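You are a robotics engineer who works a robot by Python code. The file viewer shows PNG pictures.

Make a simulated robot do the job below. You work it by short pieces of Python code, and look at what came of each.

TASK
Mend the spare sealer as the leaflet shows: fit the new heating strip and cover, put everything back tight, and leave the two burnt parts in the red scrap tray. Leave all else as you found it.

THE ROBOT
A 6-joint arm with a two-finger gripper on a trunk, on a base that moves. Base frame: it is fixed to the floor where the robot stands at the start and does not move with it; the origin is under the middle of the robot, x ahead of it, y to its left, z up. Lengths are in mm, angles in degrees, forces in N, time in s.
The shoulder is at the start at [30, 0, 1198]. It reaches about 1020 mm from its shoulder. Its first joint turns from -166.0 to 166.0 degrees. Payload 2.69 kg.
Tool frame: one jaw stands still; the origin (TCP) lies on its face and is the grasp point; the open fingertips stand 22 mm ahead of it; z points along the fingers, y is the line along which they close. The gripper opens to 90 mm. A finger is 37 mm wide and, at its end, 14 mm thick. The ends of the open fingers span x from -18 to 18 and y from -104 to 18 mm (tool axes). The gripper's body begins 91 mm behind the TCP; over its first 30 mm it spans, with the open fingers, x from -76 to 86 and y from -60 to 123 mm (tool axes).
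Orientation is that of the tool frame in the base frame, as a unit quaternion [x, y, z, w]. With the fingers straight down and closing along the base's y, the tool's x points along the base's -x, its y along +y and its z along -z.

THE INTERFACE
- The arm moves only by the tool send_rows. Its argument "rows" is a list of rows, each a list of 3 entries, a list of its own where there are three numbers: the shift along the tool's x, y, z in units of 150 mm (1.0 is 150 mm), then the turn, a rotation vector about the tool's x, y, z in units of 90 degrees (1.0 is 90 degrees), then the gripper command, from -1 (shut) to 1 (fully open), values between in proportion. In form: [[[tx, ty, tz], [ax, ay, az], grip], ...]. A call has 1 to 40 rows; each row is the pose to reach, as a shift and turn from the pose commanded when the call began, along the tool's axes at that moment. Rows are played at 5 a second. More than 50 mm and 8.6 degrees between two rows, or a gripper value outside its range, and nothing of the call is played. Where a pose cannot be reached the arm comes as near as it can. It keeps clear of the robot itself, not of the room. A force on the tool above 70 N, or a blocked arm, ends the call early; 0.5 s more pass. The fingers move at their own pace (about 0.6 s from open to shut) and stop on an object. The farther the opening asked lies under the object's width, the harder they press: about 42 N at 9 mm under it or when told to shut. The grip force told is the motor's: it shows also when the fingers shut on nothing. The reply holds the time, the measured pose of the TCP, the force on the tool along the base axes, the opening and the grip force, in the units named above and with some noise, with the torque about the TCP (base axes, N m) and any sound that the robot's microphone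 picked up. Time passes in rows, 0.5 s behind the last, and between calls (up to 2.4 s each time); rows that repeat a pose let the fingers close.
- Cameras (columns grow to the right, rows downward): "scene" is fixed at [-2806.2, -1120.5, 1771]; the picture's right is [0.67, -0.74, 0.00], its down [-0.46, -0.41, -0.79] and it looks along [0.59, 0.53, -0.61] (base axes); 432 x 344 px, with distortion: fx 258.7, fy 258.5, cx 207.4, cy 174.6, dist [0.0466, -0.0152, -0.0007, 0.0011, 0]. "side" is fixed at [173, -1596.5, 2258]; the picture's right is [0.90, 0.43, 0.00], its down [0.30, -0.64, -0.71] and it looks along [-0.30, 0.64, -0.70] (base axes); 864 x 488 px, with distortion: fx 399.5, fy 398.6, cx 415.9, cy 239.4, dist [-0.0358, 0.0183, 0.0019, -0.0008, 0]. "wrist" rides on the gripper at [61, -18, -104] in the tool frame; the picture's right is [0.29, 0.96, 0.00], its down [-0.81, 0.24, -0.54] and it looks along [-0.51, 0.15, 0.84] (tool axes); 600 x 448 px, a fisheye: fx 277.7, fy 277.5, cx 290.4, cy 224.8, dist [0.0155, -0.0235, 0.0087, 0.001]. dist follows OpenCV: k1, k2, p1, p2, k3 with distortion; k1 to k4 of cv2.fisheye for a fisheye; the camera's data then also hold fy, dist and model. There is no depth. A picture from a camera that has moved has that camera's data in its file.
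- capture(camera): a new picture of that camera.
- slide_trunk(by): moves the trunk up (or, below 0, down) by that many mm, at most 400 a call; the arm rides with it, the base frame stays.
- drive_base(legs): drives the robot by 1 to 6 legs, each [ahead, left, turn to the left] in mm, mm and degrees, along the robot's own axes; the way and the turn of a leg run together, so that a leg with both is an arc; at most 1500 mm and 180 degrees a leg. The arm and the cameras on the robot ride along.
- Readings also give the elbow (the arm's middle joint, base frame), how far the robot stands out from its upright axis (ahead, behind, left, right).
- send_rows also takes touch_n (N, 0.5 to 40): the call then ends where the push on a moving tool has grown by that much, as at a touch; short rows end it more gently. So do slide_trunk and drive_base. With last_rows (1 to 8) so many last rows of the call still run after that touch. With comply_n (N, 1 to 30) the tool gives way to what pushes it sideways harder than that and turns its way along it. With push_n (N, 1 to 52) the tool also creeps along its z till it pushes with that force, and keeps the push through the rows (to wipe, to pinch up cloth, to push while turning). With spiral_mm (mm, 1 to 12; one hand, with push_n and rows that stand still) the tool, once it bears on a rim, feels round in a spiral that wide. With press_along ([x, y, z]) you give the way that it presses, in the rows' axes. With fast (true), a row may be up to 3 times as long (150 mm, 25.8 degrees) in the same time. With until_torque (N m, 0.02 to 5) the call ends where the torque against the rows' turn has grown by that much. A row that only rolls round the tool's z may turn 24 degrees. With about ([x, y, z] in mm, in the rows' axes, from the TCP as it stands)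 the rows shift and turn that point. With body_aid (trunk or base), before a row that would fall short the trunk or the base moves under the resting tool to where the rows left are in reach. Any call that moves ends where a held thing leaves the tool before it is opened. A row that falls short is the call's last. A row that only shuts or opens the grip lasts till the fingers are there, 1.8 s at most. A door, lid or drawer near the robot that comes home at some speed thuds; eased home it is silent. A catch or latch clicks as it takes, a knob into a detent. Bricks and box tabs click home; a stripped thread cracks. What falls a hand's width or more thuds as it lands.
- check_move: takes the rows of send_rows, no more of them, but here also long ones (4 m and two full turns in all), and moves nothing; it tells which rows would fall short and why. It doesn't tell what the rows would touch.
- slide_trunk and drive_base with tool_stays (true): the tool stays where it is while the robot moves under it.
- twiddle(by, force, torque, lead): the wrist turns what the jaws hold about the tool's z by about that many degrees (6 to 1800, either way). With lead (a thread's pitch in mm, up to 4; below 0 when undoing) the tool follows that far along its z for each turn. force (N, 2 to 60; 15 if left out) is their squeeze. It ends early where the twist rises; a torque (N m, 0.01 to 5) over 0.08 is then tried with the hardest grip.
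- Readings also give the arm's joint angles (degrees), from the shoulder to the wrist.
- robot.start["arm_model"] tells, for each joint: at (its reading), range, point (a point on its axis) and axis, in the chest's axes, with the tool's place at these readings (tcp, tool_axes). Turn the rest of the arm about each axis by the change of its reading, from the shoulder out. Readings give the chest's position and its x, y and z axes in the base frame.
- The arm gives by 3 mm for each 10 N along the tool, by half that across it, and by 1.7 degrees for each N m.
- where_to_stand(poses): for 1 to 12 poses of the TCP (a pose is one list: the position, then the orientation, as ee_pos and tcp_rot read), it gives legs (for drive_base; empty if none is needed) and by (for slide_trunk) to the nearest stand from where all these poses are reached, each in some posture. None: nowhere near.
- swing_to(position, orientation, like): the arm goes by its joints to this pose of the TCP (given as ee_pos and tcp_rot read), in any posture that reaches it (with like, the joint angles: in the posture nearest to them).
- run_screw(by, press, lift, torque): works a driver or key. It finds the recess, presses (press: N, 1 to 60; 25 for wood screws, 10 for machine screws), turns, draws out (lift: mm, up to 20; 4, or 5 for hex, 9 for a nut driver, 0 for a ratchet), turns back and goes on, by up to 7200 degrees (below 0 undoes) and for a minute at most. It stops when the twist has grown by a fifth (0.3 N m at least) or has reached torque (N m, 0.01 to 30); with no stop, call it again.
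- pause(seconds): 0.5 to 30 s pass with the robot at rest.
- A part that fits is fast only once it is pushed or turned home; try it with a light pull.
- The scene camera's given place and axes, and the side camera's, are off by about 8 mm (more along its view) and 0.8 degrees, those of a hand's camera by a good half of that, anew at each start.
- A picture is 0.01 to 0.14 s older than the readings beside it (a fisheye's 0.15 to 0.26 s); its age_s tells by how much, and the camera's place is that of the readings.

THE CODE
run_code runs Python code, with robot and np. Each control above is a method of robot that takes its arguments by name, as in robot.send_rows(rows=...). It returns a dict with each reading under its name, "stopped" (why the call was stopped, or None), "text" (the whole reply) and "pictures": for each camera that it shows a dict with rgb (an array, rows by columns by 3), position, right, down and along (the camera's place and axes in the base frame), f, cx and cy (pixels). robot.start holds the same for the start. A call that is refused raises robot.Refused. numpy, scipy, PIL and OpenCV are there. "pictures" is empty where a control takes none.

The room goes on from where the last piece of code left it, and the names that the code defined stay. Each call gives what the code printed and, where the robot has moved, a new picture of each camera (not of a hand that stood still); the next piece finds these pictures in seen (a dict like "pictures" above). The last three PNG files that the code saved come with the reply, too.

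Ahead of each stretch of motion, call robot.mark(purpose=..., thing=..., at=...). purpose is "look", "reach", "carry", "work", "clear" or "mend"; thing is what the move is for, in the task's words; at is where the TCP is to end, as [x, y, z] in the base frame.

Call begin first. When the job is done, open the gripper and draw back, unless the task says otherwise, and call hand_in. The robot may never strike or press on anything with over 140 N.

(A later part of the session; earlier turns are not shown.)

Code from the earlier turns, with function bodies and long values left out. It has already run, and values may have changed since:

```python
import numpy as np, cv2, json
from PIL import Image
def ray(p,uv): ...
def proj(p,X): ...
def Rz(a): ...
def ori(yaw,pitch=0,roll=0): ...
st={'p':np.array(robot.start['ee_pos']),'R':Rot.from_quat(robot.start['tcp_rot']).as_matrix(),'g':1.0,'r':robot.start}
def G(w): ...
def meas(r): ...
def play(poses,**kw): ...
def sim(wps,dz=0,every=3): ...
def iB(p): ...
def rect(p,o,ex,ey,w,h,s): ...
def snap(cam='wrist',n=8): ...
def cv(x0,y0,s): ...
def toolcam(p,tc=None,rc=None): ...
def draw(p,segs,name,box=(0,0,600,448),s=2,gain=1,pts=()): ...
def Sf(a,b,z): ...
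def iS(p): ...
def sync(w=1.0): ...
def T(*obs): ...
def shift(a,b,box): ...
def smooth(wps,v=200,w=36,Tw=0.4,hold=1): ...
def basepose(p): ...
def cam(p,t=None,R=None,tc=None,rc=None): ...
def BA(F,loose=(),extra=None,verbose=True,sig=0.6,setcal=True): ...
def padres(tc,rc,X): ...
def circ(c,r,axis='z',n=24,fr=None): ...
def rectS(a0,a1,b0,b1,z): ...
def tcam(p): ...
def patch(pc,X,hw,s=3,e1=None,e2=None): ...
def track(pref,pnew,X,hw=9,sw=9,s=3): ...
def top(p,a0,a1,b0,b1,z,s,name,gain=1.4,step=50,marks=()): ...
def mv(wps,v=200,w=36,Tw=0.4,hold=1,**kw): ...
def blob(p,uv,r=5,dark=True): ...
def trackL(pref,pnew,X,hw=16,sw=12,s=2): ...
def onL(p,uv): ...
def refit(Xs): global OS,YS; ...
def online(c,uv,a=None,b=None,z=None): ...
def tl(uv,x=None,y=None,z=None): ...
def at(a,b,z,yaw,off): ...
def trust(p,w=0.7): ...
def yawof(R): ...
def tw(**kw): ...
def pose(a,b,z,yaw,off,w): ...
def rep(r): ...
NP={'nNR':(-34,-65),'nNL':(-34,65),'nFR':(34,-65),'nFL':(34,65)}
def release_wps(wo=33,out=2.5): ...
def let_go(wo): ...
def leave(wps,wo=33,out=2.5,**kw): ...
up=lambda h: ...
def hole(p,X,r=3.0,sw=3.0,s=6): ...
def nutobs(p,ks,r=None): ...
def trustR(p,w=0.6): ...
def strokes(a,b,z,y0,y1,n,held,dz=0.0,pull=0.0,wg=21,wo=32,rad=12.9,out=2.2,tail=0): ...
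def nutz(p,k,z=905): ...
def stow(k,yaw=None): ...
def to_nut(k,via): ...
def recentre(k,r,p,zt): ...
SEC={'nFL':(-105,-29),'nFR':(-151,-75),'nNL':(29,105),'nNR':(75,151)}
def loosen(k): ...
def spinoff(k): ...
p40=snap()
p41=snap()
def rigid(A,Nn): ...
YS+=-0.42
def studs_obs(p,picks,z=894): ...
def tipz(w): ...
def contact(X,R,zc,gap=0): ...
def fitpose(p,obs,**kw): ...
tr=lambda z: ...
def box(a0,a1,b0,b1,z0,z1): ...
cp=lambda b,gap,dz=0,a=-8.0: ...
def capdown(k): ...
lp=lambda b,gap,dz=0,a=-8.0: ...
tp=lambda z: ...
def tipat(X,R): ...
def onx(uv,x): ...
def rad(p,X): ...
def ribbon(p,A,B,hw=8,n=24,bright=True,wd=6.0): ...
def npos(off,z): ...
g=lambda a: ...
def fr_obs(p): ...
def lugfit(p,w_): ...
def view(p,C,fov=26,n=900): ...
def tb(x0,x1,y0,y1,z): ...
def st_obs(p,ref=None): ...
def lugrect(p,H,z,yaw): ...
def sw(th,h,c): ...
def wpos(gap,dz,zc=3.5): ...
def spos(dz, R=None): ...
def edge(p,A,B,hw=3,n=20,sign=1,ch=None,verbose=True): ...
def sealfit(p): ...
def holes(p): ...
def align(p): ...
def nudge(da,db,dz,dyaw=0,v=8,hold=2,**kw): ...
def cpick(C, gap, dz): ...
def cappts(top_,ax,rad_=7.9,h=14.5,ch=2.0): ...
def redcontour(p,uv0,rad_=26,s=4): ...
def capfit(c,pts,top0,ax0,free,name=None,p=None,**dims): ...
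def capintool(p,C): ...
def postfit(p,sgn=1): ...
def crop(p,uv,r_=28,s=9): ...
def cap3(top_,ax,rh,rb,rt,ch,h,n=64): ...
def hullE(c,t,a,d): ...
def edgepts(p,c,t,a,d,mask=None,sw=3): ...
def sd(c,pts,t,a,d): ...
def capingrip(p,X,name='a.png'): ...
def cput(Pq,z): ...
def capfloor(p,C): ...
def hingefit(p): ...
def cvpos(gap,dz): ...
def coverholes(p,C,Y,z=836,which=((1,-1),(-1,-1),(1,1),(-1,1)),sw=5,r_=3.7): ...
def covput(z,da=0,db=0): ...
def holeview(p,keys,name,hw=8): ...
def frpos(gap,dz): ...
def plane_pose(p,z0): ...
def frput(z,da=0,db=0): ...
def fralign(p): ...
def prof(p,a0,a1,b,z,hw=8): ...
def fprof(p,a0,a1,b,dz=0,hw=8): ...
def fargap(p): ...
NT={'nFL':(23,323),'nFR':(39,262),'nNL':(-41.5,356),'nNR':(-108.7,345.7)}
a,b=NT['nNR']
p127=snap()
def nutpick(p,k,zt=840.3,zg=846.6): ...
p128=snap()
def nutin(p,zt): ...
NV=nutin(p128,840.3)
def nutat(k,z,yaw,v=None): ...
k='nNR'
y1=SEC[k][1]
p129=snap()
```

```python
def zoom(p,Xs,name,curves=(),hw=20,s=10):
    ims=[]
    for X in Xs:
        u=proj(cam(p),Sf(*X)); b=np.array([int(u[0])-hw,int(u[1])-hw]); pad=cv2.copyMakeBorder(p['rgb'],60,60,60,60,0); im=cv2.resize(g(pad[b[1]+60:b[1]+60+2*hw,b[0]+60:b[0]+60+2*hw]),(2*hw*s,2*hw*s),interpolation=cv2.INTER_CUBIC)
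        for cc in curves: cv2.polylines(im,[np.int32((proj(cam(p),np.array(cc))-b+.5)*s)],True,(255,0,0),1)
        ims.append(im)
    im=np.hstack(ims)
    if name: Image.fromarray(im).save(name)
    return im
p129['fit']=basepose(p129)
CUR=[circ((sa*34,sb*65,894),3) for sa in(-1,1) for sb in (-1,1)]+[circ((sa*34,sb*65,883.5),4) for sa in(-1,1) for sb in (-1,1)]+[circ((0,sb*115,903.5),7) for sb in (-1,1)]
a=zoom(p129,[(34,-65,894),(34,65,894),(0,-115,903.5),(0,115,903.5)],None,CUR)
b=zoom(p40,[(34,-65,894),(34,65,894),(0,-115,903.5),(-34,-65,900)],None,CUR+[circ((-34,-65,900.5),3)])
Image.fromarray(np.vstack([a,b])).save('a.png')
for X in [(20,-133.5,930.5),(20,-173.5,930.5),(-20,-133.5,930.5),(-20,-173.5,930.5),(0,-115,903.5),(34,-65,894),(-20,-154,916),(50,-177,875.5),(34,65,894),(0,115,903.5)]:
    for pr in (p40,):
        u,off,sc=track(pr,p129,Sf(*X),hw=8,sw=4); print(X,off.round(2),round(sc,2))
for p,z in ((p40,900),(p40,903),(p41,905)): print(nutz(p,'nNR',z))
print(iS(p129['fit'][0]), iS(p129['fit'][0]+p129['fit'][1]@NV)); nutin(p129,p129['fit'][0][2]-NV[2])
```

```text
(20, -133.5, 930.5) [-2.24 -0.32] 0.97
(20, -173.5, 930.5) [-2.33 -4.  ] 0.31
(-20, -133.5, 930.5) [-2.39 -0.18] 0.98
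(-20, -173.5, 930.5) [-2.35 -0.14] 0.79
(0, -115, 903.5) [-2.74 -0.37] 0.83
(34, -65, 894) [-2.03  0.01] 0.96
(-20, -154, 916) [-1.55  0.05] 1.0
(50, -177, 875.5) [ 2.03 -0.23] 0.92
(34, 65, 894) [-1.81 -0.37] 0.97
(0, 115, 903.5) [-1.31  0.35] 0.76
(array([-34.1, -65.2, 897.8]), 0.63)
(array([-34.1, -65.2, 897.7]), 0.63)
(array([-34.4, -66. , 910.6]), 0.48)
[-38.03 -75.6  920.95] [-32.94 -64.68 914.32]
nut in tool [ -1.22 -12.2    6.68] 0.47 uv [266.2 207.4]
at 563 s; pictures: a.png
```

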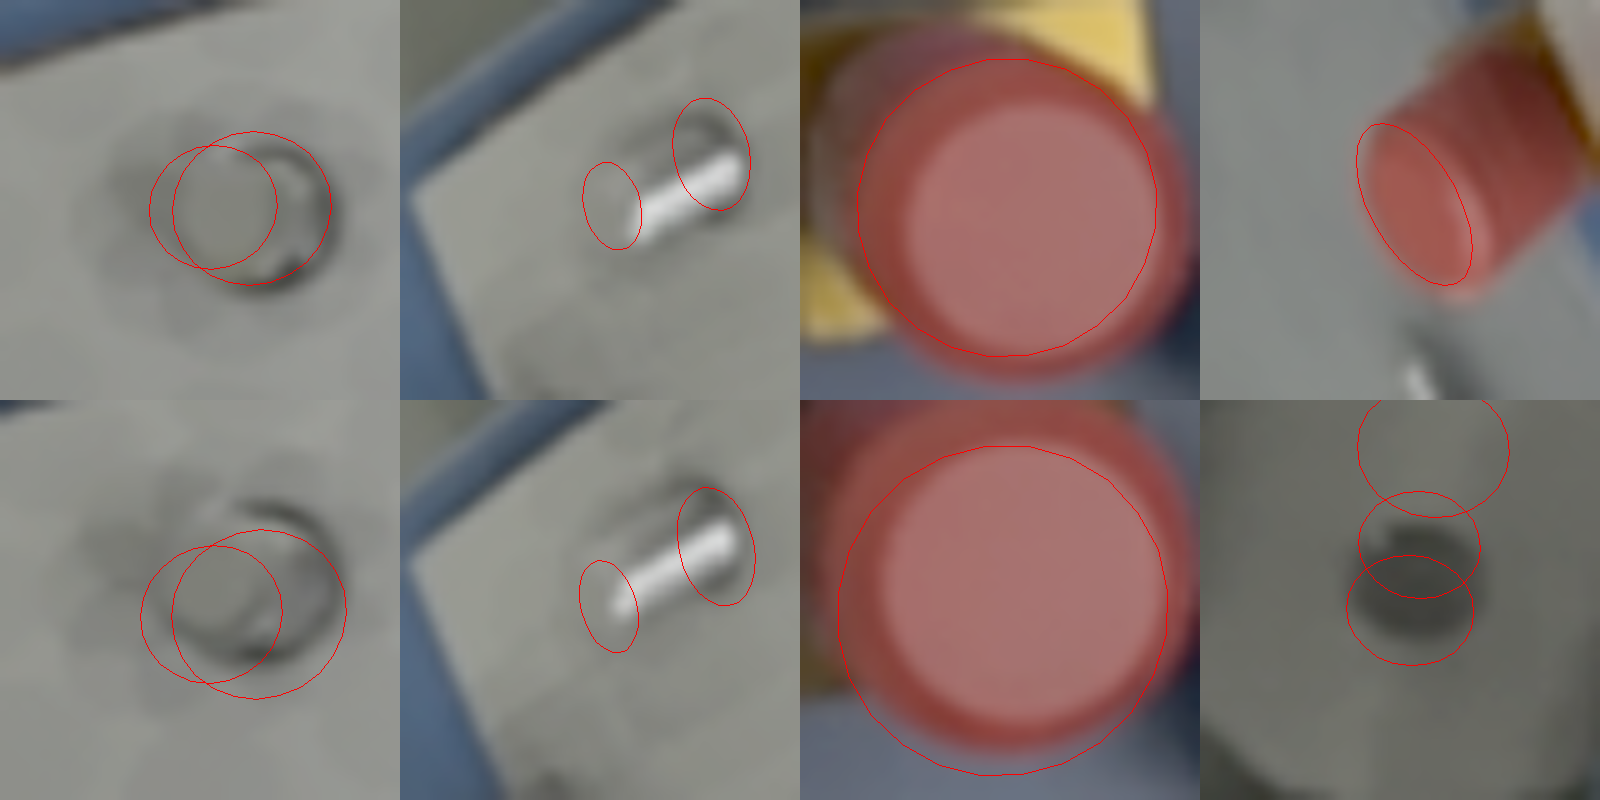

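```python
REFS={'nNR':(p40,[(20,-133.5,930.5),(-20,-133.5,930.5),(-20,-173.5,930.5),(0,-115,903.5),(34,-65,894)],np.array([-32.75,-65.65]))}
def studoff(p,k):
    p['fit']=basepose(p); pr,Xs,S0=REFS[k]; o=[]
    for X in Xs:
        u,off,sc=track(pr,p,Sf(*X),hw=8,sw=4)
        if sc>0.75: o.append(off)
    o=np.array(o); stud=S0+np.median(o,axis=0); t,R=p['fit']; v=nutin(p,t[2]-NV[2]); c=iS(t+R@v)
    print('offs',o.round(1).tolist(),'stud',stud.round(2),'nut',c.round(2),'need',(stud-c[:2]).round(2)); return stud-c[:2]
r=nudge(-1.7,-1.0,-2.0,v=6)
p130=snap(); d=studoff(p130,'nNR')
```

```text
t 564.5 pos [479.7, -29.1, 917.5] F [0.0, 0.1, -0.1] T [-0.01, -0.02, 0.02] w 25.1 ff 17.9 J [3.8, 37.7, 0.0, 122.0, 0.3, 20.1, -133.3] stop None
    mean force: [-0.06, -0.45, -0.55] | joints allow a turn about the tool's z of: [300.0, -40.0]
    S [-41.7 -76.2 917.5] err [-1.   0.7 -1.5] rot err [ 0.22 -0.13 -0.26] F(S) [-0.   0.1 -0.1]
nut in tool [ -1.22 -12.19   6.7 ] 0.46 uv [266.2 207.4]
offs [[-3.0, -0.1], [-2.7, 0.1], [-2.7, 0.5], [-3.3, -0.3], [-2.8, -0.3]] stud [-35.59 -65.77] nut [-36.36 -65.01 911.13] need [ 0.77 -0.76]
at 565 s; pictures: scene, wrist, side
```

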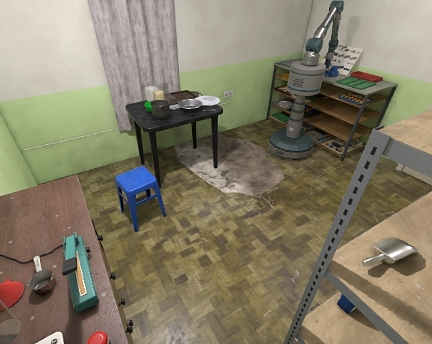

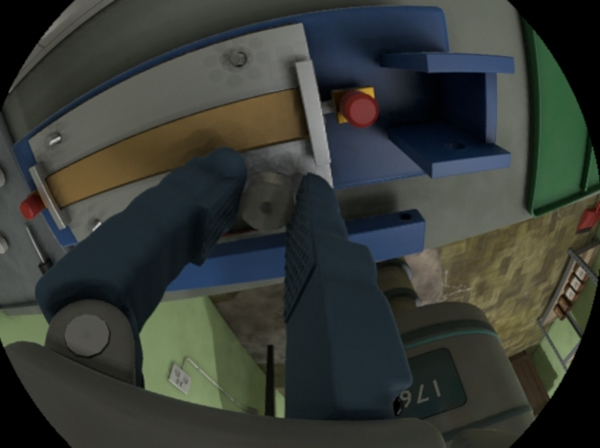

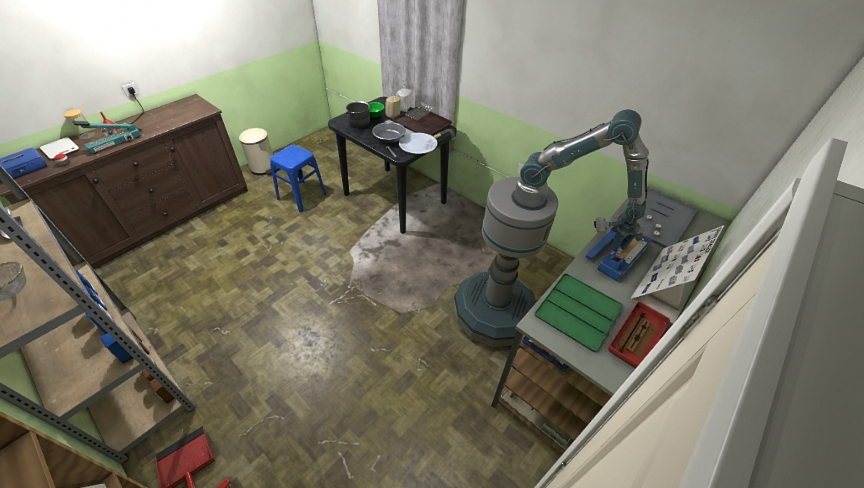

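```python
P=st['p']+Rz(YS)@np.array([0.3,-0.6,-0.3])
r=mv([(P,None,None,4),(P+[0,0,-12],None,None,9)],Tw=0.2,hold=1,touch_n=3.5)
p131=snap(); d=studoff(p131,'nNR')
```

```text
t 566.6 pos [479.6, -28.6, 910.8] F [1.5, 0.7, -0.8] T [-0.07, -0.01, -0.03] w 25.1 ff 17.8 J [3.9, 38.8, 0.0, 121.7, 0.2, 19.3, -133.2] stop stopped in row 8: the force on the tool changed by as much as was asked; the commanded pose now lies on the row's line, as far along as the tool got
    joints allow a turn about the tool's z of: [300.0, -40.0] | stopped in row 8: the force on the tool changed by as much as was asked; the commanded pose now lies on the row's line, as far along as the tool got
    S [-42.  -75.8 910.8] err [-1.5  1.8  4.1] rot err [ 0.11 -0.01 -0.26] F(S) [ 1.1  1.2 -0.8]
nut in tool [ -0.9  -12.05   6.67] 0.58 uv [266.7 207. ]
offs [[-3.4, 0.1], [-3.8, 0.2], [-4.0, -1.0], [-4.0, -0.0], [-3.2, 0.3]] stud [-36.51 -65.58] nut [-35.67 -65.31 904.08] need [-0.84 -0.27]
at 567 s; pictures: scene, wrist, side
```

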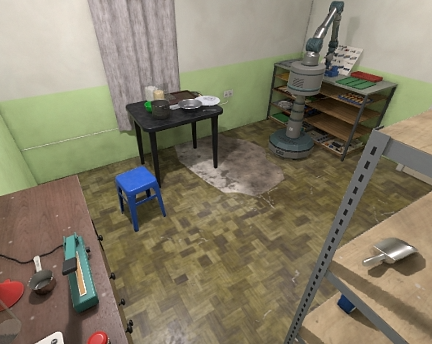

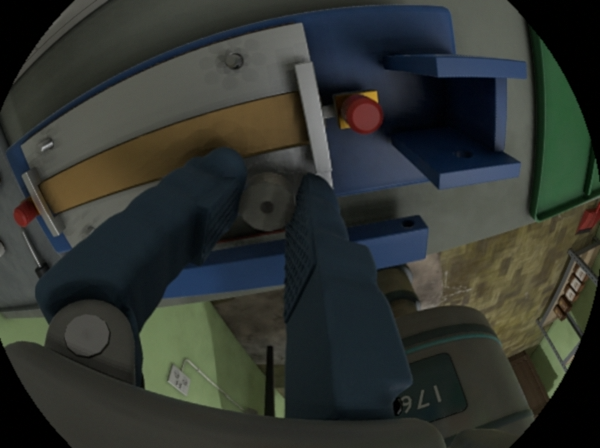

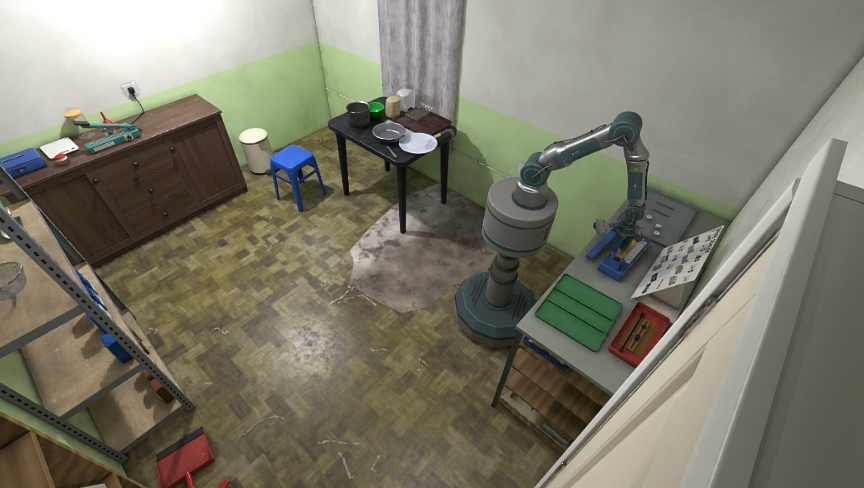

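```python
CEN={'nNR':np.array([-34.8,-65.7])}
def first(k,dz=-1.6):
    y0,y1=SEC[k]; a,b=CEN[k]; z=st['p'][2]; v=np.array([NV[0],-12.6,0])
    robot.mark(purpose='work',thing='thumb nut',at=at(a,b,907,y0,12.9).tolist())
    c0=st['p']+st['R']@v; ps=[]
    for f,e in zip((0.04,0.14,0.3,0.5,0.7,0.86,0.96,1.0),(0.5,0.8,0.9,0.95,1,1,1,1)):
        R=ori(YS+y1+(y0-y1)*f); c=c0+(Sf(a,b,z+dz)-c0)*e; ps.append((c-R@v,R,G(21)))
    r=play(ps+[ps[-1]]*2,until_torque=0.3); rep(r); return r
print(iS(st['p'])); r=first('nNR')
p132=snap(); fitpose(p132,[]); nutin(p132,p132['fit'][0][2]-NV[2]); print(nutz(p132,'nNR',903))
Image.fromarray(g(p132['rgb'])).resize((1200,896),Image.BICUBIC).save('a.png')
```

```text
[-40.44 -77.52 910.8 ]
Traceback (most recent call last):
  File "code194", line 9, in <module>
    print(iS(st['p'])); r=first('nNR')
                          ~~~~~^^^^^^^
  File "code194", line 8, in first
    r=play(ps+[ps[-1]]*2,until_torque=0.3); rep(r); return r
  File "code3", line 34, in play
    r=robot.send_rows(rows=rel(poses),**kw); st['r']=r
Refused: row 3 steps farther than a row can; nothing moved
at 567 s; pictures: scene, wrist, side
```

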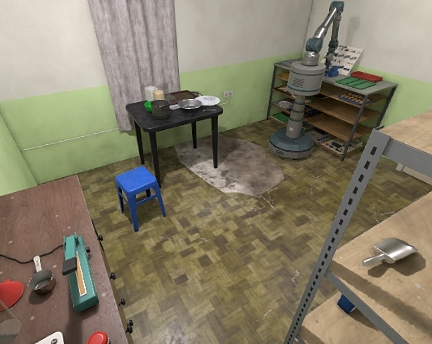

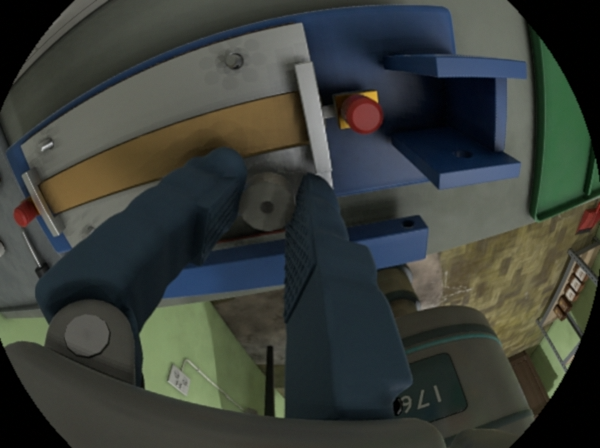

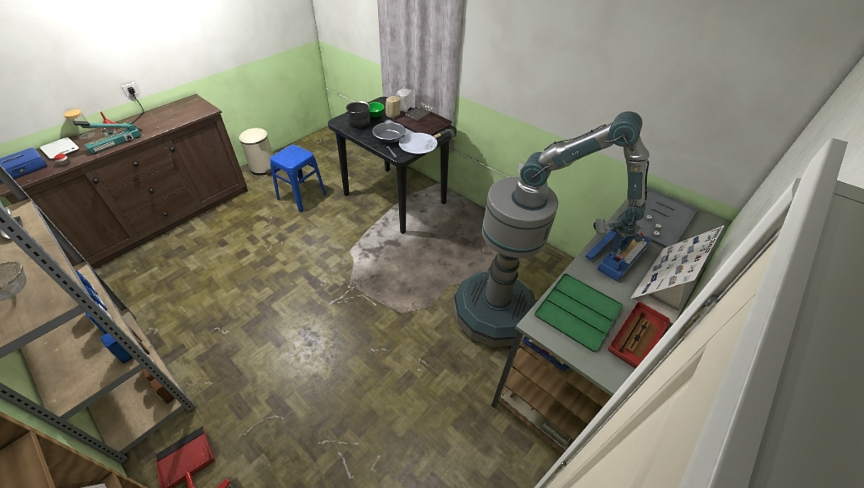

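```python
def first(k,dz=-1.6):
    y0,y1=SEC[k]; a,b=CEN[k]; z=st['p'][2]; v=np.array([NV[0],-12.6,0])
    robot.mark(purpose='work',thing='thumb nut',at=at(a,b,907,y0,12.9).tolist())
    c0=st['p']+st['R']@v; ps=[]
    for i,d in enumerate((3,10,18.4,26.8,35.2,43.6,52,60.4,68.8,76)):
        e=min(1,0.5+0.15*i); R=ori(YS+y1-d); c=c0+(Sf(a,b,z+dz)-c0)*e; ps.append((c-R@v,R,G(21)))
    r=play(ps+[ps[-1]]*2,until_torque=0.3); rep(r); return r
r=first('nNR')
p132=snap(); fitpose(p132,[]); p132.setdefault('fit',basepose(p132)); nutin(p132,p132['fit'][0][2]-NV[2]); print(nutz(p132,'nNR',903))
Image.fromarray(g(p132['rgb'])).resize((1200,896),Image.BICUBIC).save('a.png')
```

```text
t 569.1 pos [479.6, -13.8, 910.7] F [1.1, 1.5, 2.4] T [0.01, 0.0, -0.01] w 25.1 ff 18.2 J [1.8, 38.8, 0.0, 121.9, -0.1, 19.1, -55.1] stop None
    mean force: [1.44, 0.02, 2.82] | joints allow a turn about the tool's z of: [230.0, -110.0]
    yaw 75.1 centre [-34.9 -65.3 910.7] meanF(S) [1.3 0.5 2.8]
fit tcp [-46.4 -62.9 909.9] d [-0.  -0.5 -0.2] [-0.01  0.02 -0.02] res [] leaf 2 0.12
nut in tool [ -0.69 -11.98   6.67] 0.63 uv [266.9 206.6]
(array([-34.7, -64.9, 902.5]), 0.63)
at 569 s; pictures: scene, wrist, side, a.png
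```

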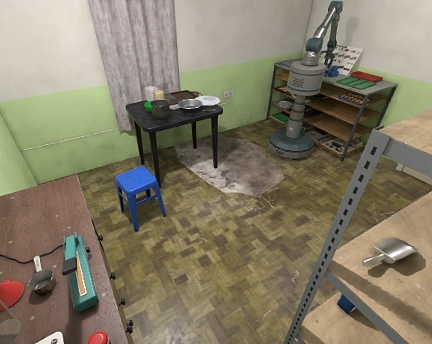

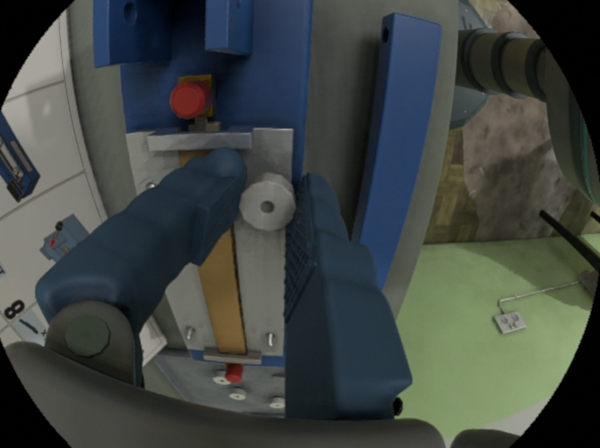

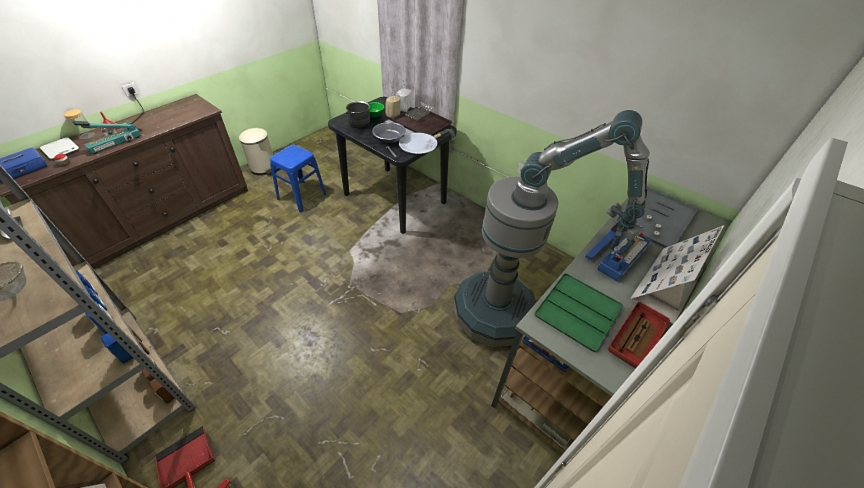

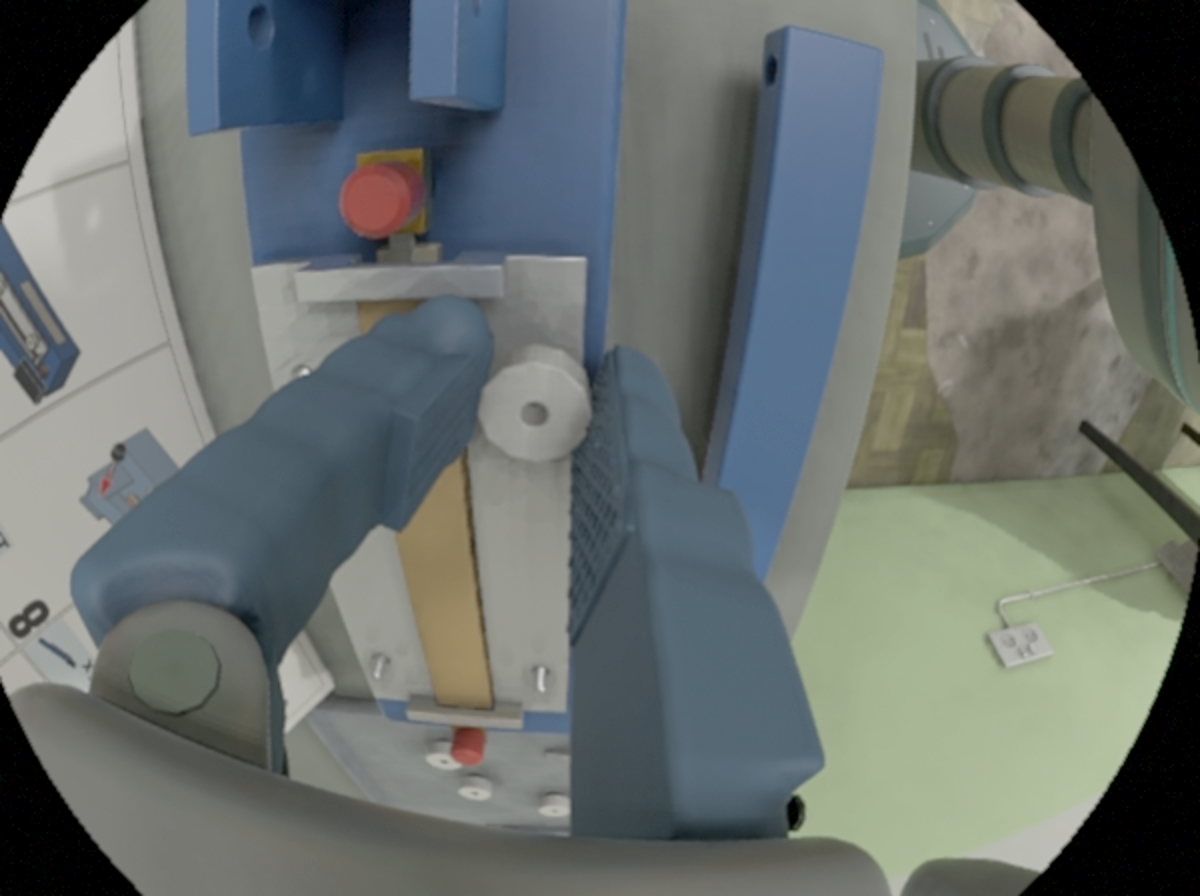

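```python
CEN['nNR']=np.array([-34.6,-65.6]); TURN={'nNR':76}
def rundown(k,n,z,tail=0):
    y0,y1=SEC[k]; a,b=CEN[k]
    r=play(strokes(a,b,z,y1,y0,n,True,dz=-0.2,rad=12.7,tail=tail),fast=True,until_torque=0.3); rep(r); TURN[k]+=76*n; return r
r=rundown('nNR',3,908.8)
if not r['stopped']: r=rundown('nNR',3,908.5,tail=2)
p133=snap(); fitpose(p133,[]); print(nutz(p133,'nNR',902),TURN)
```

```text
t 578.8 pos [480.3, -13.6, 907.7] F [0.7, 0.8, 1.4] T [0.0, 0.07, -0.01] w 25.8 ff 20.6 J [1.8, 39.1, 0.0, 121.8, 0.1, 18.9, -55.4] stop None
    joints allow a turn about the tool's z of: [230.0, -110.0]
    yaw 75.1 centre [-34.4 -64.9 907.7] meanF(S) None
t 587.7 pos [480.4, -13.8, 907.2] F [0.9, -4.8, -0.2] T [-0.07, 0.09, -0.06] w 25.4 ff 18.6 J [1.7, 39.1, 0.0, 121.8, -0.1, 18.9, -54.7] stop None
    mean force: [0.09, -3.54, -0.21] | joints allow a turn about the tool's z of: [230.0, -110.0]
    yaw 74.8 centre [-34.2 -65.1 907.2] meanF(S) [ 1.4 -3.3 -0.2]
fit tcp [-46.1 -63.1 906.6] d [ 0.2 -1.  -0.4] [-0.    0.02 -0.05] res [] leaf 1 0.13
(array([-34.3, -65. , 900.2]), 0.67) {'nNR': 532}
at 588 s; pictures: scene, wrist, side
```

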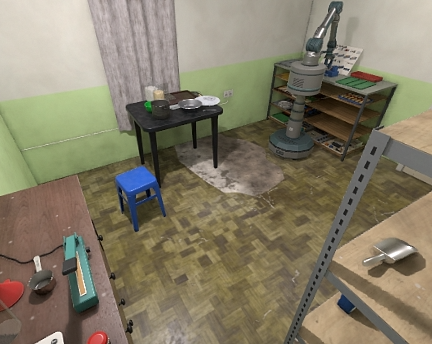

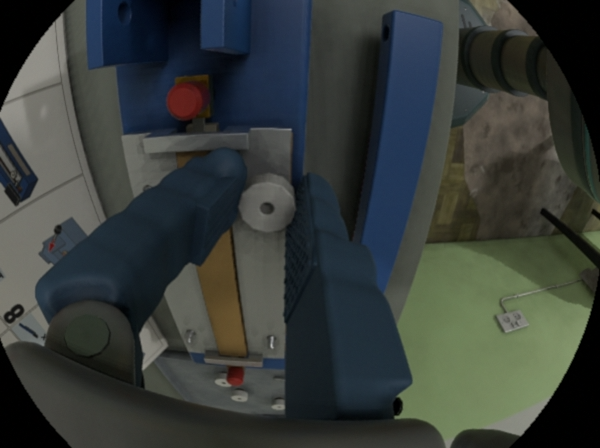

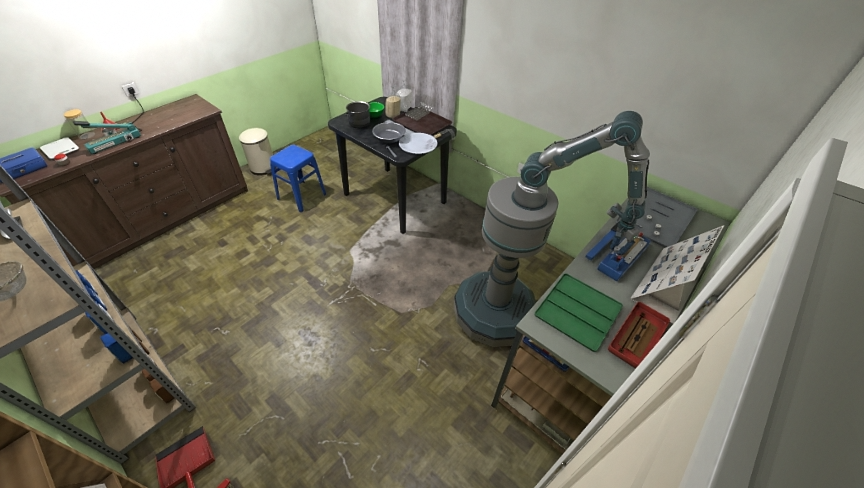

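```python
CEN['nNR']=np.array([-34.5,-65.9])
r=rundown('nNR',3,908.3)
if not r['stopped']: r=rundown('nNR',3,908.1,tail=2)
p134=snap(); fitpose(p134,[]); print(nutz(p134,'nNR',901),TURN)
def nutrel(p,pr,k,Xs):
    o=np.array([track(pr,p,Sf(*X),hw=7,sw=4)[1] for X in Xs]); m=np.median(o,axis=0); c=cam(p); uv,off,sc=hole(p,Sf(*NP[k],901.5)); O=iS(c['position']); d=ray(c,uv)@Rz(YS); C=np.array(NP[k])+m
    t=(C-O[:2])@d[:2]/(d[:2]@d[:2]); return m.round(2),(O+d*t).round(2)
for p in (p132,p133,p134): print(nutrel(p,p132,'nNR',[(-25.7,-95,893.6),(0,-115,903.5),(-44.5,-98.8,883.5),(-20,-133.5,930.5)]))
```

```text
t 597.6 pos [480.1, -13.1, 906.8] F [0.8, 0.1, -0.1] T [0.02, 0.1, 0.02] w 25.6 ff 20.6 J [1.7, 39.2, 0.0, 121.7, -0.2, 19.0, -55.0] stop None
    joints allow a turn about the tool's z of: [230.0, -110.0]
    yaw 75.0 centre [-34.7 -64.5 906.8] meanF(S) None
t 607.2 pos [480.2, -13.6, 906.9] F [-1.9, -2.2, 0.6] T [-0.01, 0.13, -0.04] w 25.3 ff 18.9 J [1.7, 39.3, 0.0, 121.5, -0.1, 19.2, -54.9] stop None
    mean force: [-1.45, -1.53, 0.6] | joints allow a turn about the tool's z of: [230.0, -110.0]
    yaw 74.9 centre [-34.5 -64.9 906.9] meanF(S) [-0.8 -2.   0.6]
fit tcp [-46.  -62.9 906.8] d [ 0.4 -0.8 -0.1] [-0.01  0.   -0.04] res [] leaf 1 0.12
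(array([-34.4, -65. , 898.9]), 0.67) {'nNR': 988}
(array([-0., -0.]), array([-34.67, -64.92, 902.43]))
(array([ 0.52, -0.74]), array([-34.29, -65.63, 901.37]))
(array([ 0.8 , -1.23]), array([-34.46, -66.07, 900.9 ]))
at 607 s; pictures: scene, wrist, side
```

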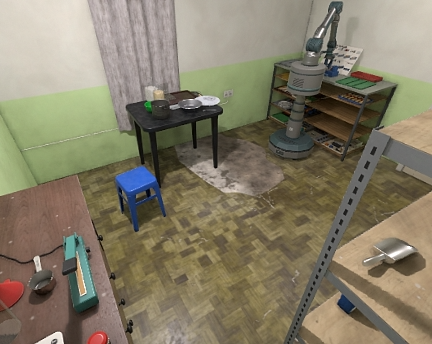

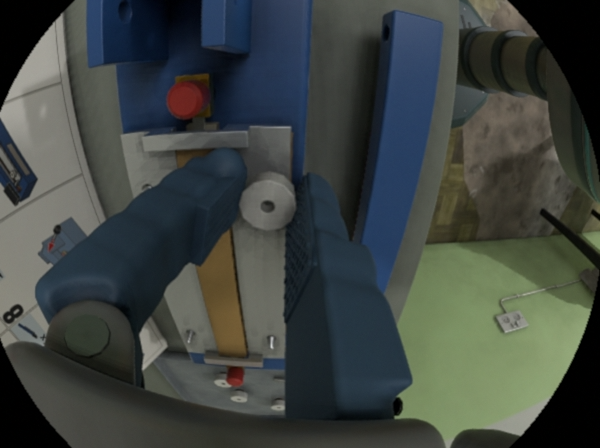

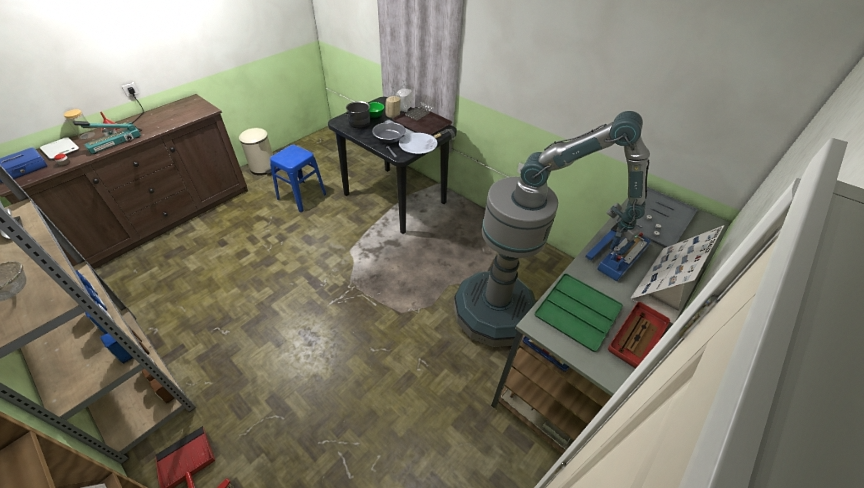

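```python
def regrip(k,z,wg=19,yfrom=None,yto=None):
    y0,y1=SEC[k]; a,b=CEN[k]; yfrom=yawof(st['R']) if yfrom is None else yfrom; yto=y1 if yto is None else yto
    n=max(2,int(np.ceil(abs(yto-yfrom)/22)))
    ps=[(st['p'],st['R'],G(32))]+[pose(a,b,z,yfrom+(yto-yfrom)*(i+1)/n,12.7+(2.2 if i<n-1 else 0.9),32) for i in range(n)]+[pose(a,b,z,yto,12.7,32),pose(a,b,z,yto,12.7,wg)]
    return play(ps,fast=True)
def tighten(k,z,tq=0.3,wg=19,step=7.6):
    y0,y1=SEC[k]; a,b=CEN[k]; ys=yawof(st['R']); n=int(np.ceil((ys-y0)/step-0.01))
    ps=[pose(a,b,z-0.2*(i+1)/n,ys+(y0-ys)*(i+1)/n,12.7,wg) for i in range(n)]
    r=play(ps+[ps[-1]],until_torque=tq); rep(r); TURN[k]+=round(ys-yawof(meas(r)[1])); print(TURN); return r
regrip('nNR',907.9); r=tighten('nNR',907.9)
```

```text
t 609.9 pos [478.7, -29.7, 906.4] F [-3.0, 1.0, 0.9] T [-0.12, 0.16, 0.06] w 25.7 ff 25.1 J [3.7, 39.3, 0.0, 121.6, 0.2, 19.2, -133.7] stop None
    joints allow a turn about the tool's z of: [300.0, -40.0]
t 612.3 pos [480.5, -13.5, 906.8] F [2.8, 0.1, -0.1] T [-0.03, 0.06, 0.02] w 25.7 ff 25.5 J [1.6, 39.2, 0.0, 121.7, -0.3, 19.0, -54.7] stop None
    joints allow a turn about the tool's z of: [230.0, -110.0]
    yaw 75.1 centre [-34.2 -64.7 906.8] meanF(S) None
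{'nNR': 1064}
at 612 s; pictures: scene, wrist, side
```

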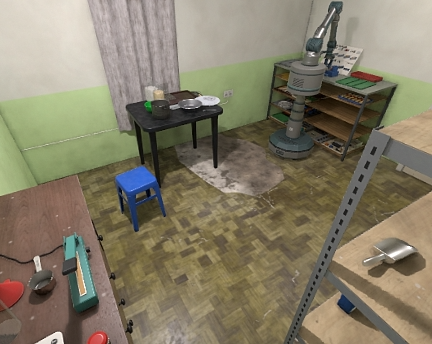

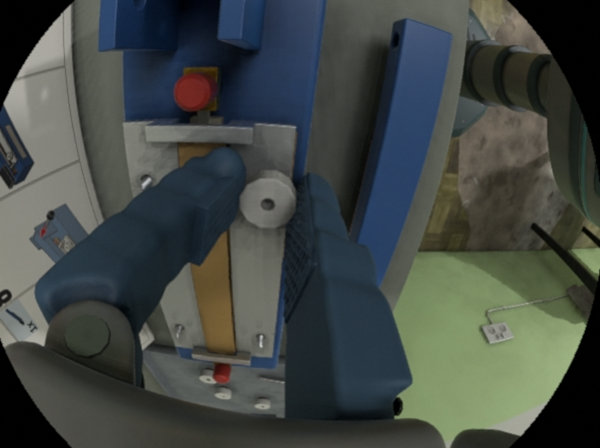

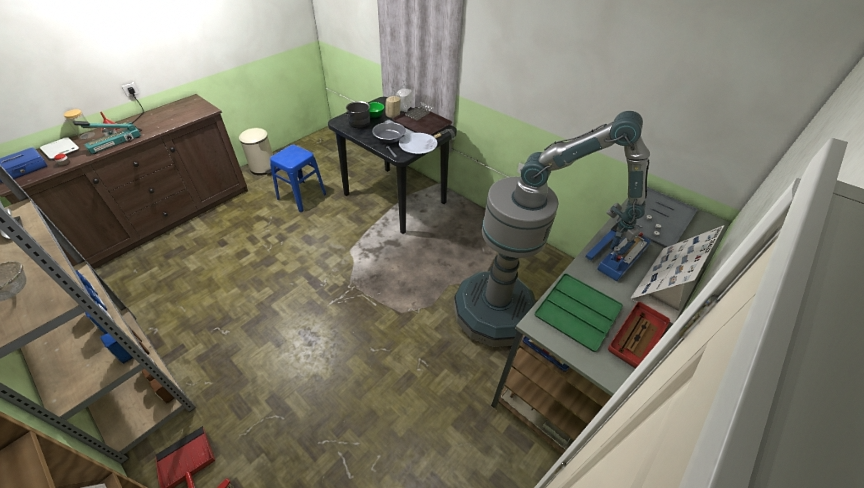

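```python
p135=snap(); print(iS(basepose(p135)[0]),yawof(basepose(p135)[1])); fitpose(p135,[])
for X in [(-25.7,-95,893.6),(0,-115,903.5),(-44.5,-98.8,883.5),(-20,-133.5,930.5),(0,115,903.5),(-34,65,894),(-112,-160,862)]:
    u,off,sc=track(p134,p135,Sf(*X),hw=8,sw=10); print(X,off.round(1),round(sc,2))
Image.fromarray(np.hstack([g(p134['rgb']),g(p135['rgb'])])).save('a.png'); print(st['r']['text'])
```

```text
[-46.47 -60.82 906.84] 74.93808727355113
(-25.7, -95, 893.6) [-2.3  0.8] 0.91
(0, -115, 903.5) [-3.7 -0.9] 0.97
(-44.5, -98.8, 883.5) [-2.4  1.6] 0.98
(-20, -133.5, 930.5) [-5.2  0.5] 0.93
(0, 115, 903.5) [10. -1.] 0.83
(-34, 65, 894) [7.6 1. ] 0.98
(-112, -160, 862) [-1.  6.] 0.83
clock: 612.3
ee_pos: [480.5, -13.5, 906.8]
tcp_rot: [-0.45, 0.893, -0.001, -0.001]
force: [2.8, 0.1, -0.1]
wrist_torque: [-0.03, 0.06, 0.02]
grip_width: 25.7
finger_force: 25.5
joint angles: [1.6, 39.2, 0.0, 121.7, -0.3, 19.0, -54.7]
elbow: [317.1, -8.3, 1484.2]
joints allow a turn about the tool's z of: [230.0, -110.0]
trunk travel left (down, up): [-267.0, 273.0]
robot x, y, heading: [1.1, 1.8, 0.2]
stands out: [543.0, 270.0, 270.0, 270.0]
chest position: [3.9, -0.8, 1198.0]
chest axes: [[1.0, -0.0002, -0.0034], [0.0002, 1.0, 0.0002], [0.0034, -0.0002, 1.0]]
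at 612 s; pictures: a.png
```

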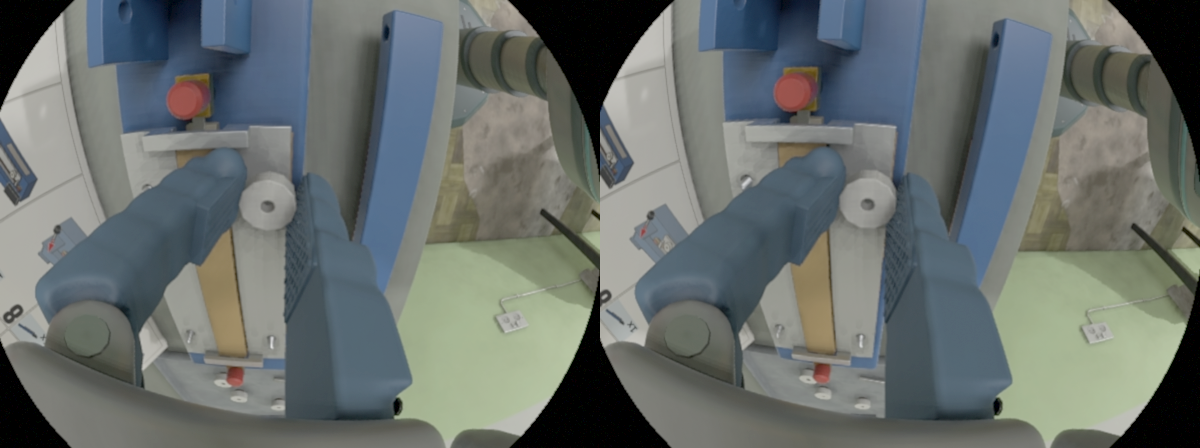

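```python
def tighten(k,z,tq=0.3,wg=19,step=7.6):
    y0,y1=SEC[k]; a,b=CEN[k]; ys=yawof(st['R']); n=int(np.ceil((ys-y0)/step-0.01))
    ps=[pose(a,b,z-0.2*(i+1)/n,ys+(y0-ys)*(i+1)/n,12.7,wg) for i in range(n)]
    r=play(ps+[ps[-1]]*2,until_torque=tq); rep(r); TURN[k]+=round(ys-yawof(meas(r)[1])); print(TURN); return r
regrip('nNR',907.9); r=tighten('nNR',907.9)
p136=snap(); fitpose(p136,[]);
```

```text
t 614.6 pos [479.6, -30.4, 906.2] F [-0.3, -0.4, 0.4] T [-0.11, 0.19, 0.02] w 25.1 ff 27.2 J [3.8, 39.3, 0.0, 121.5, 0.0, 19.1, -133.5] stop None
    joints allow a turn about the tool's z of: [300.0, -40.0]
t 616.9 pos [477.7, -18.3, 907.0] F [2.5, 0.3, 0.4] T [0.09, 0.06, -0.07] w 25.1 ff 27.6 J [2.3, 39.1, 0.0, 121.9, -0.2, 19.0, -76.4] stop stopped in row 8: the torque grew by the amount asked; the commanded pose is now the measured one
    joints allow a turn about the tool's z of: [250.0, -90.0] | stopped in row 8: the torque grew by the amount asked; the commanded pose is now the measured one
    yaw 95.9 centre [-34.7 -65.6 907. ] meanF(S) None
{'nNR': 1119}
fit tcp [-46.6 -67.6 906.9] d [ 0.3 -0.9 -0.3] [-0.01  0.02 -0.05] res [] leaf 1 0.09
at 617 s; pictures: scene, wrist, side
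```

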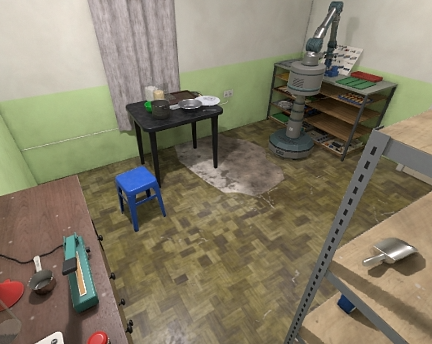

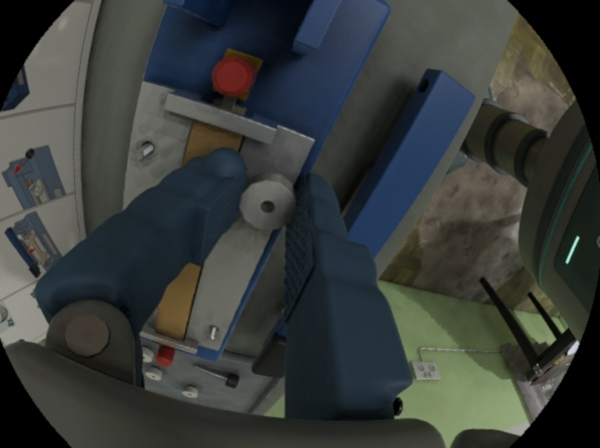

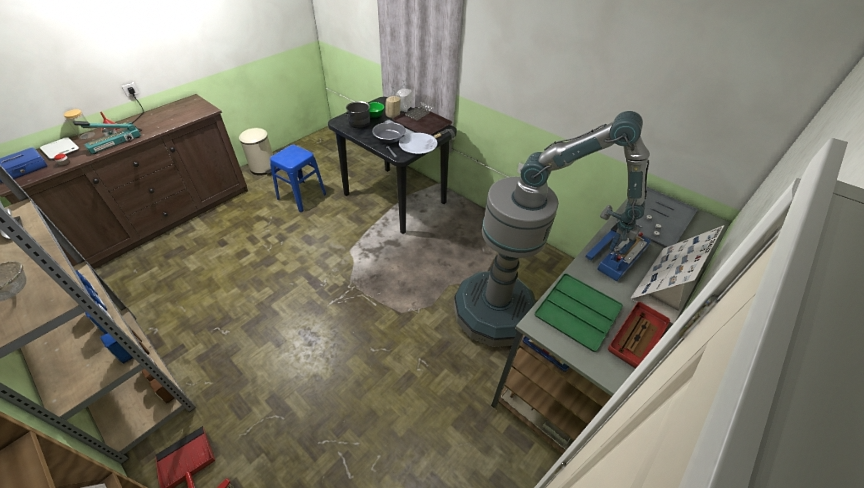

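```python
for X in [(-25.7,-95,893.6),(0,-115,903.5),(-44.5,-98.8,883.5),(-20,-133.5,930.5),(0,115,903.5),(-34,65,894),(34,-65,890),(-112,-160,862),(-94,260,835)]:
    u,off,sc=track(p134,p136,Sf(*X),hw=8,sw=12); print(X,off.round(1),round(sc,2))
a=top(p134,-140,70,-200,200,884,3,None,step=20); b=top(p136,-140,70,-200,200,884,3,None,step=20)
Image.fromarray(np.vstack([a,b])).save('a.png')
```

```text
(-25.7, -95, 893.6) [0.4 0. ] 0.95
(0, -115, 903.5) [-0.6  0.1] 0.88
(-44.5, -98.8, 883.5) [-0.3 -0.1] 0.97
(-20, -133.5, 930.5) [-11.    7.3] 0.55
(0, 115, 903.5) [  3.2 -10.3] 0.75
(-34, 65, 894) [ 0.  -0.4] 0.93
(34, -65, 890) [-12.  12.] 0.56
(-112, -160, 862) [4.5 0.1] 0.89
(-94, 260, 835) [-1.7 12. ] 0.27
at 617 s; pictures: a.png
```

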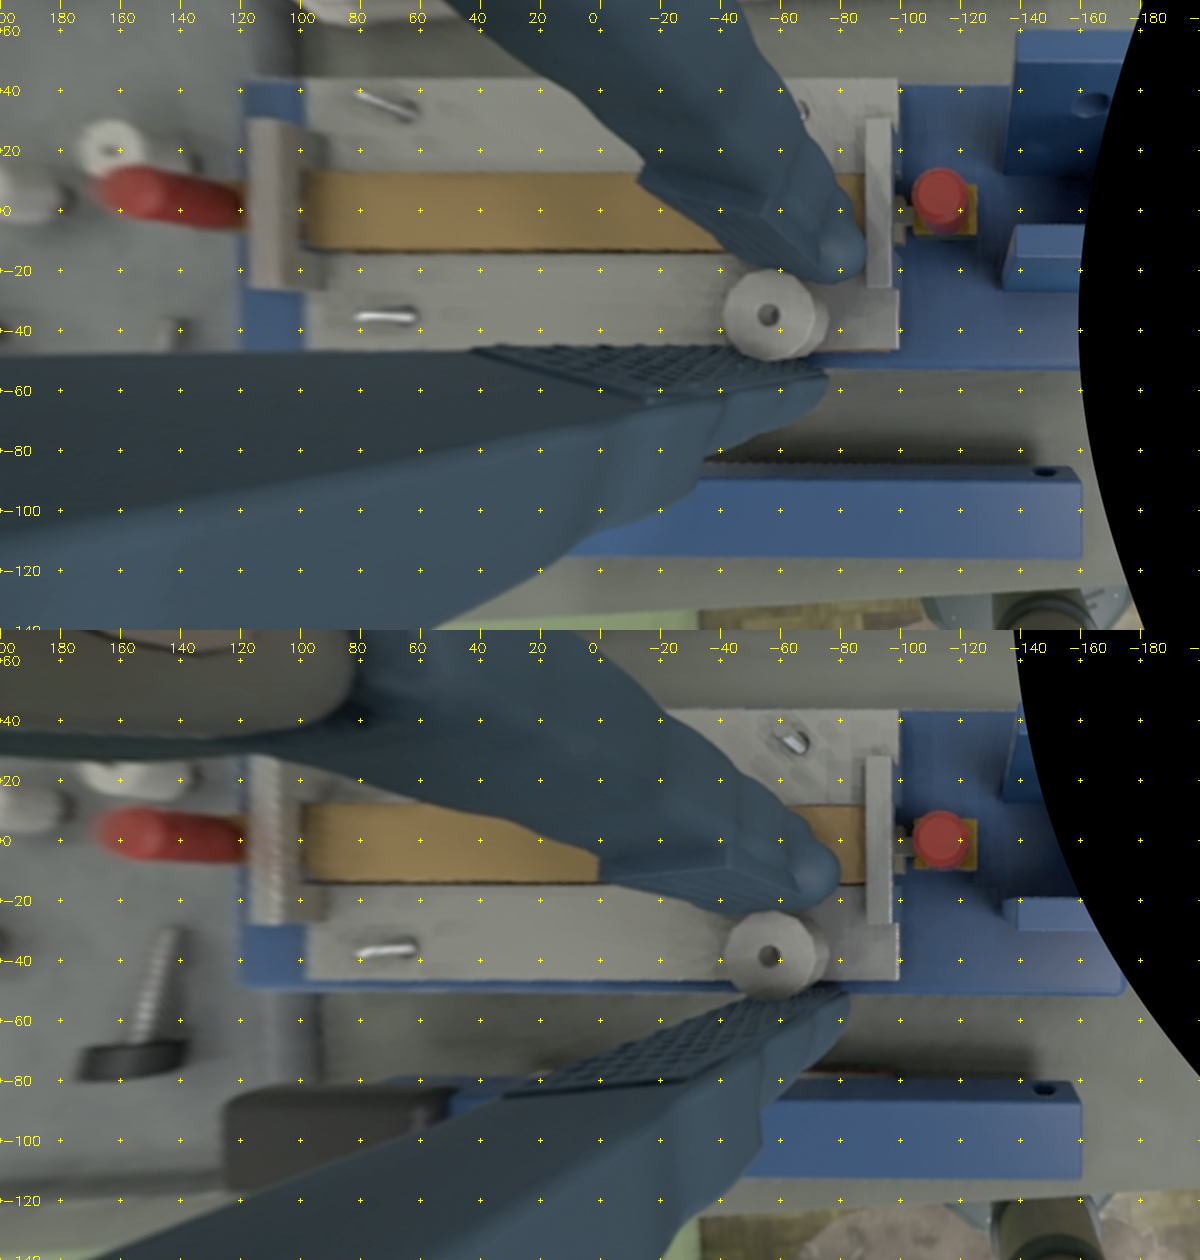

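```python
def snug(k,tq=0.4,wg=19,step=1.5,n=12):
    p0,R0_=st['p'].copy(),st['R'].copy(); v=np.array([0,-12.7,0]); c=p0+R0_@v; ys=yawof(R0_)
    ps=[(c-Rz(-step*(i+1))@R0_@v,Rz(-step*(i+1))@R0_,G(wg)) for i in range(n)]
    r=play(ps+[ps[-1]]*2,until_torque=tq); rep(r); print('turned',round(ys-yawof(meas(r)[1]),1)); return r
r=snug('nNR')
p137=snap(); fitpose(p137,[]);
ims=[cv2.resize(g(p['rgb'][165:240,230:305]),(600,600),interpolation=cv2.INTER_CUBIC) for p in (p136,p137)]; Image.fromarray(np.hstack(ims)).save('a.png')
for X in [(-25.7,-95,893.6),(0,-115,903.5),(-44.5,-98.8,883.5),(-34,65,894),(0,115,903.5)]:
    u,off,sc=track(p136,p137,Sf(*X),hw=8,sw=6); print(X,off.round(1),round(sc,2))
```

```text
t 621.0 pos [478.3, -14.4, 907.5] F [1.3, 1.0, -0.6] T [0.01, 0.05, 0.01] w 25.8 ff 25.5 J [1.8, 39.2, 0.0, 121.8, -0.1, 19.0, -58.4] stop None
    mean force: [0.89, -0.22, -0.11] | joints allow a turn about the tool's z of: [230.0, -110.0]
    yaw 78.3 centre [-35.8 -65.6 907.5] meanF(S) [ 0.9  0.1 -0.1]
turned 17.6
fit tcp [-47.1 -63.9 906.7] d [ 0.5 -1.5 -0.4] [-0.01  0.02 -0.06] res [] leaf 1 0.16
(-25.7, -95, 893.6) [-0.8 -0.1] 0.94
(0, -115, 903.5) [-0.4 -0.5] 0.91
(-44.5, -98.8, 883.5) [-0.7  0. ] 0.97
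(-34, 65, 894) [-0.5  1.9] 0.91
(0, 115, 903.5) [-2. -6.] 0.68
at 621 s; pictures: scene, wrist, side, a.png
```

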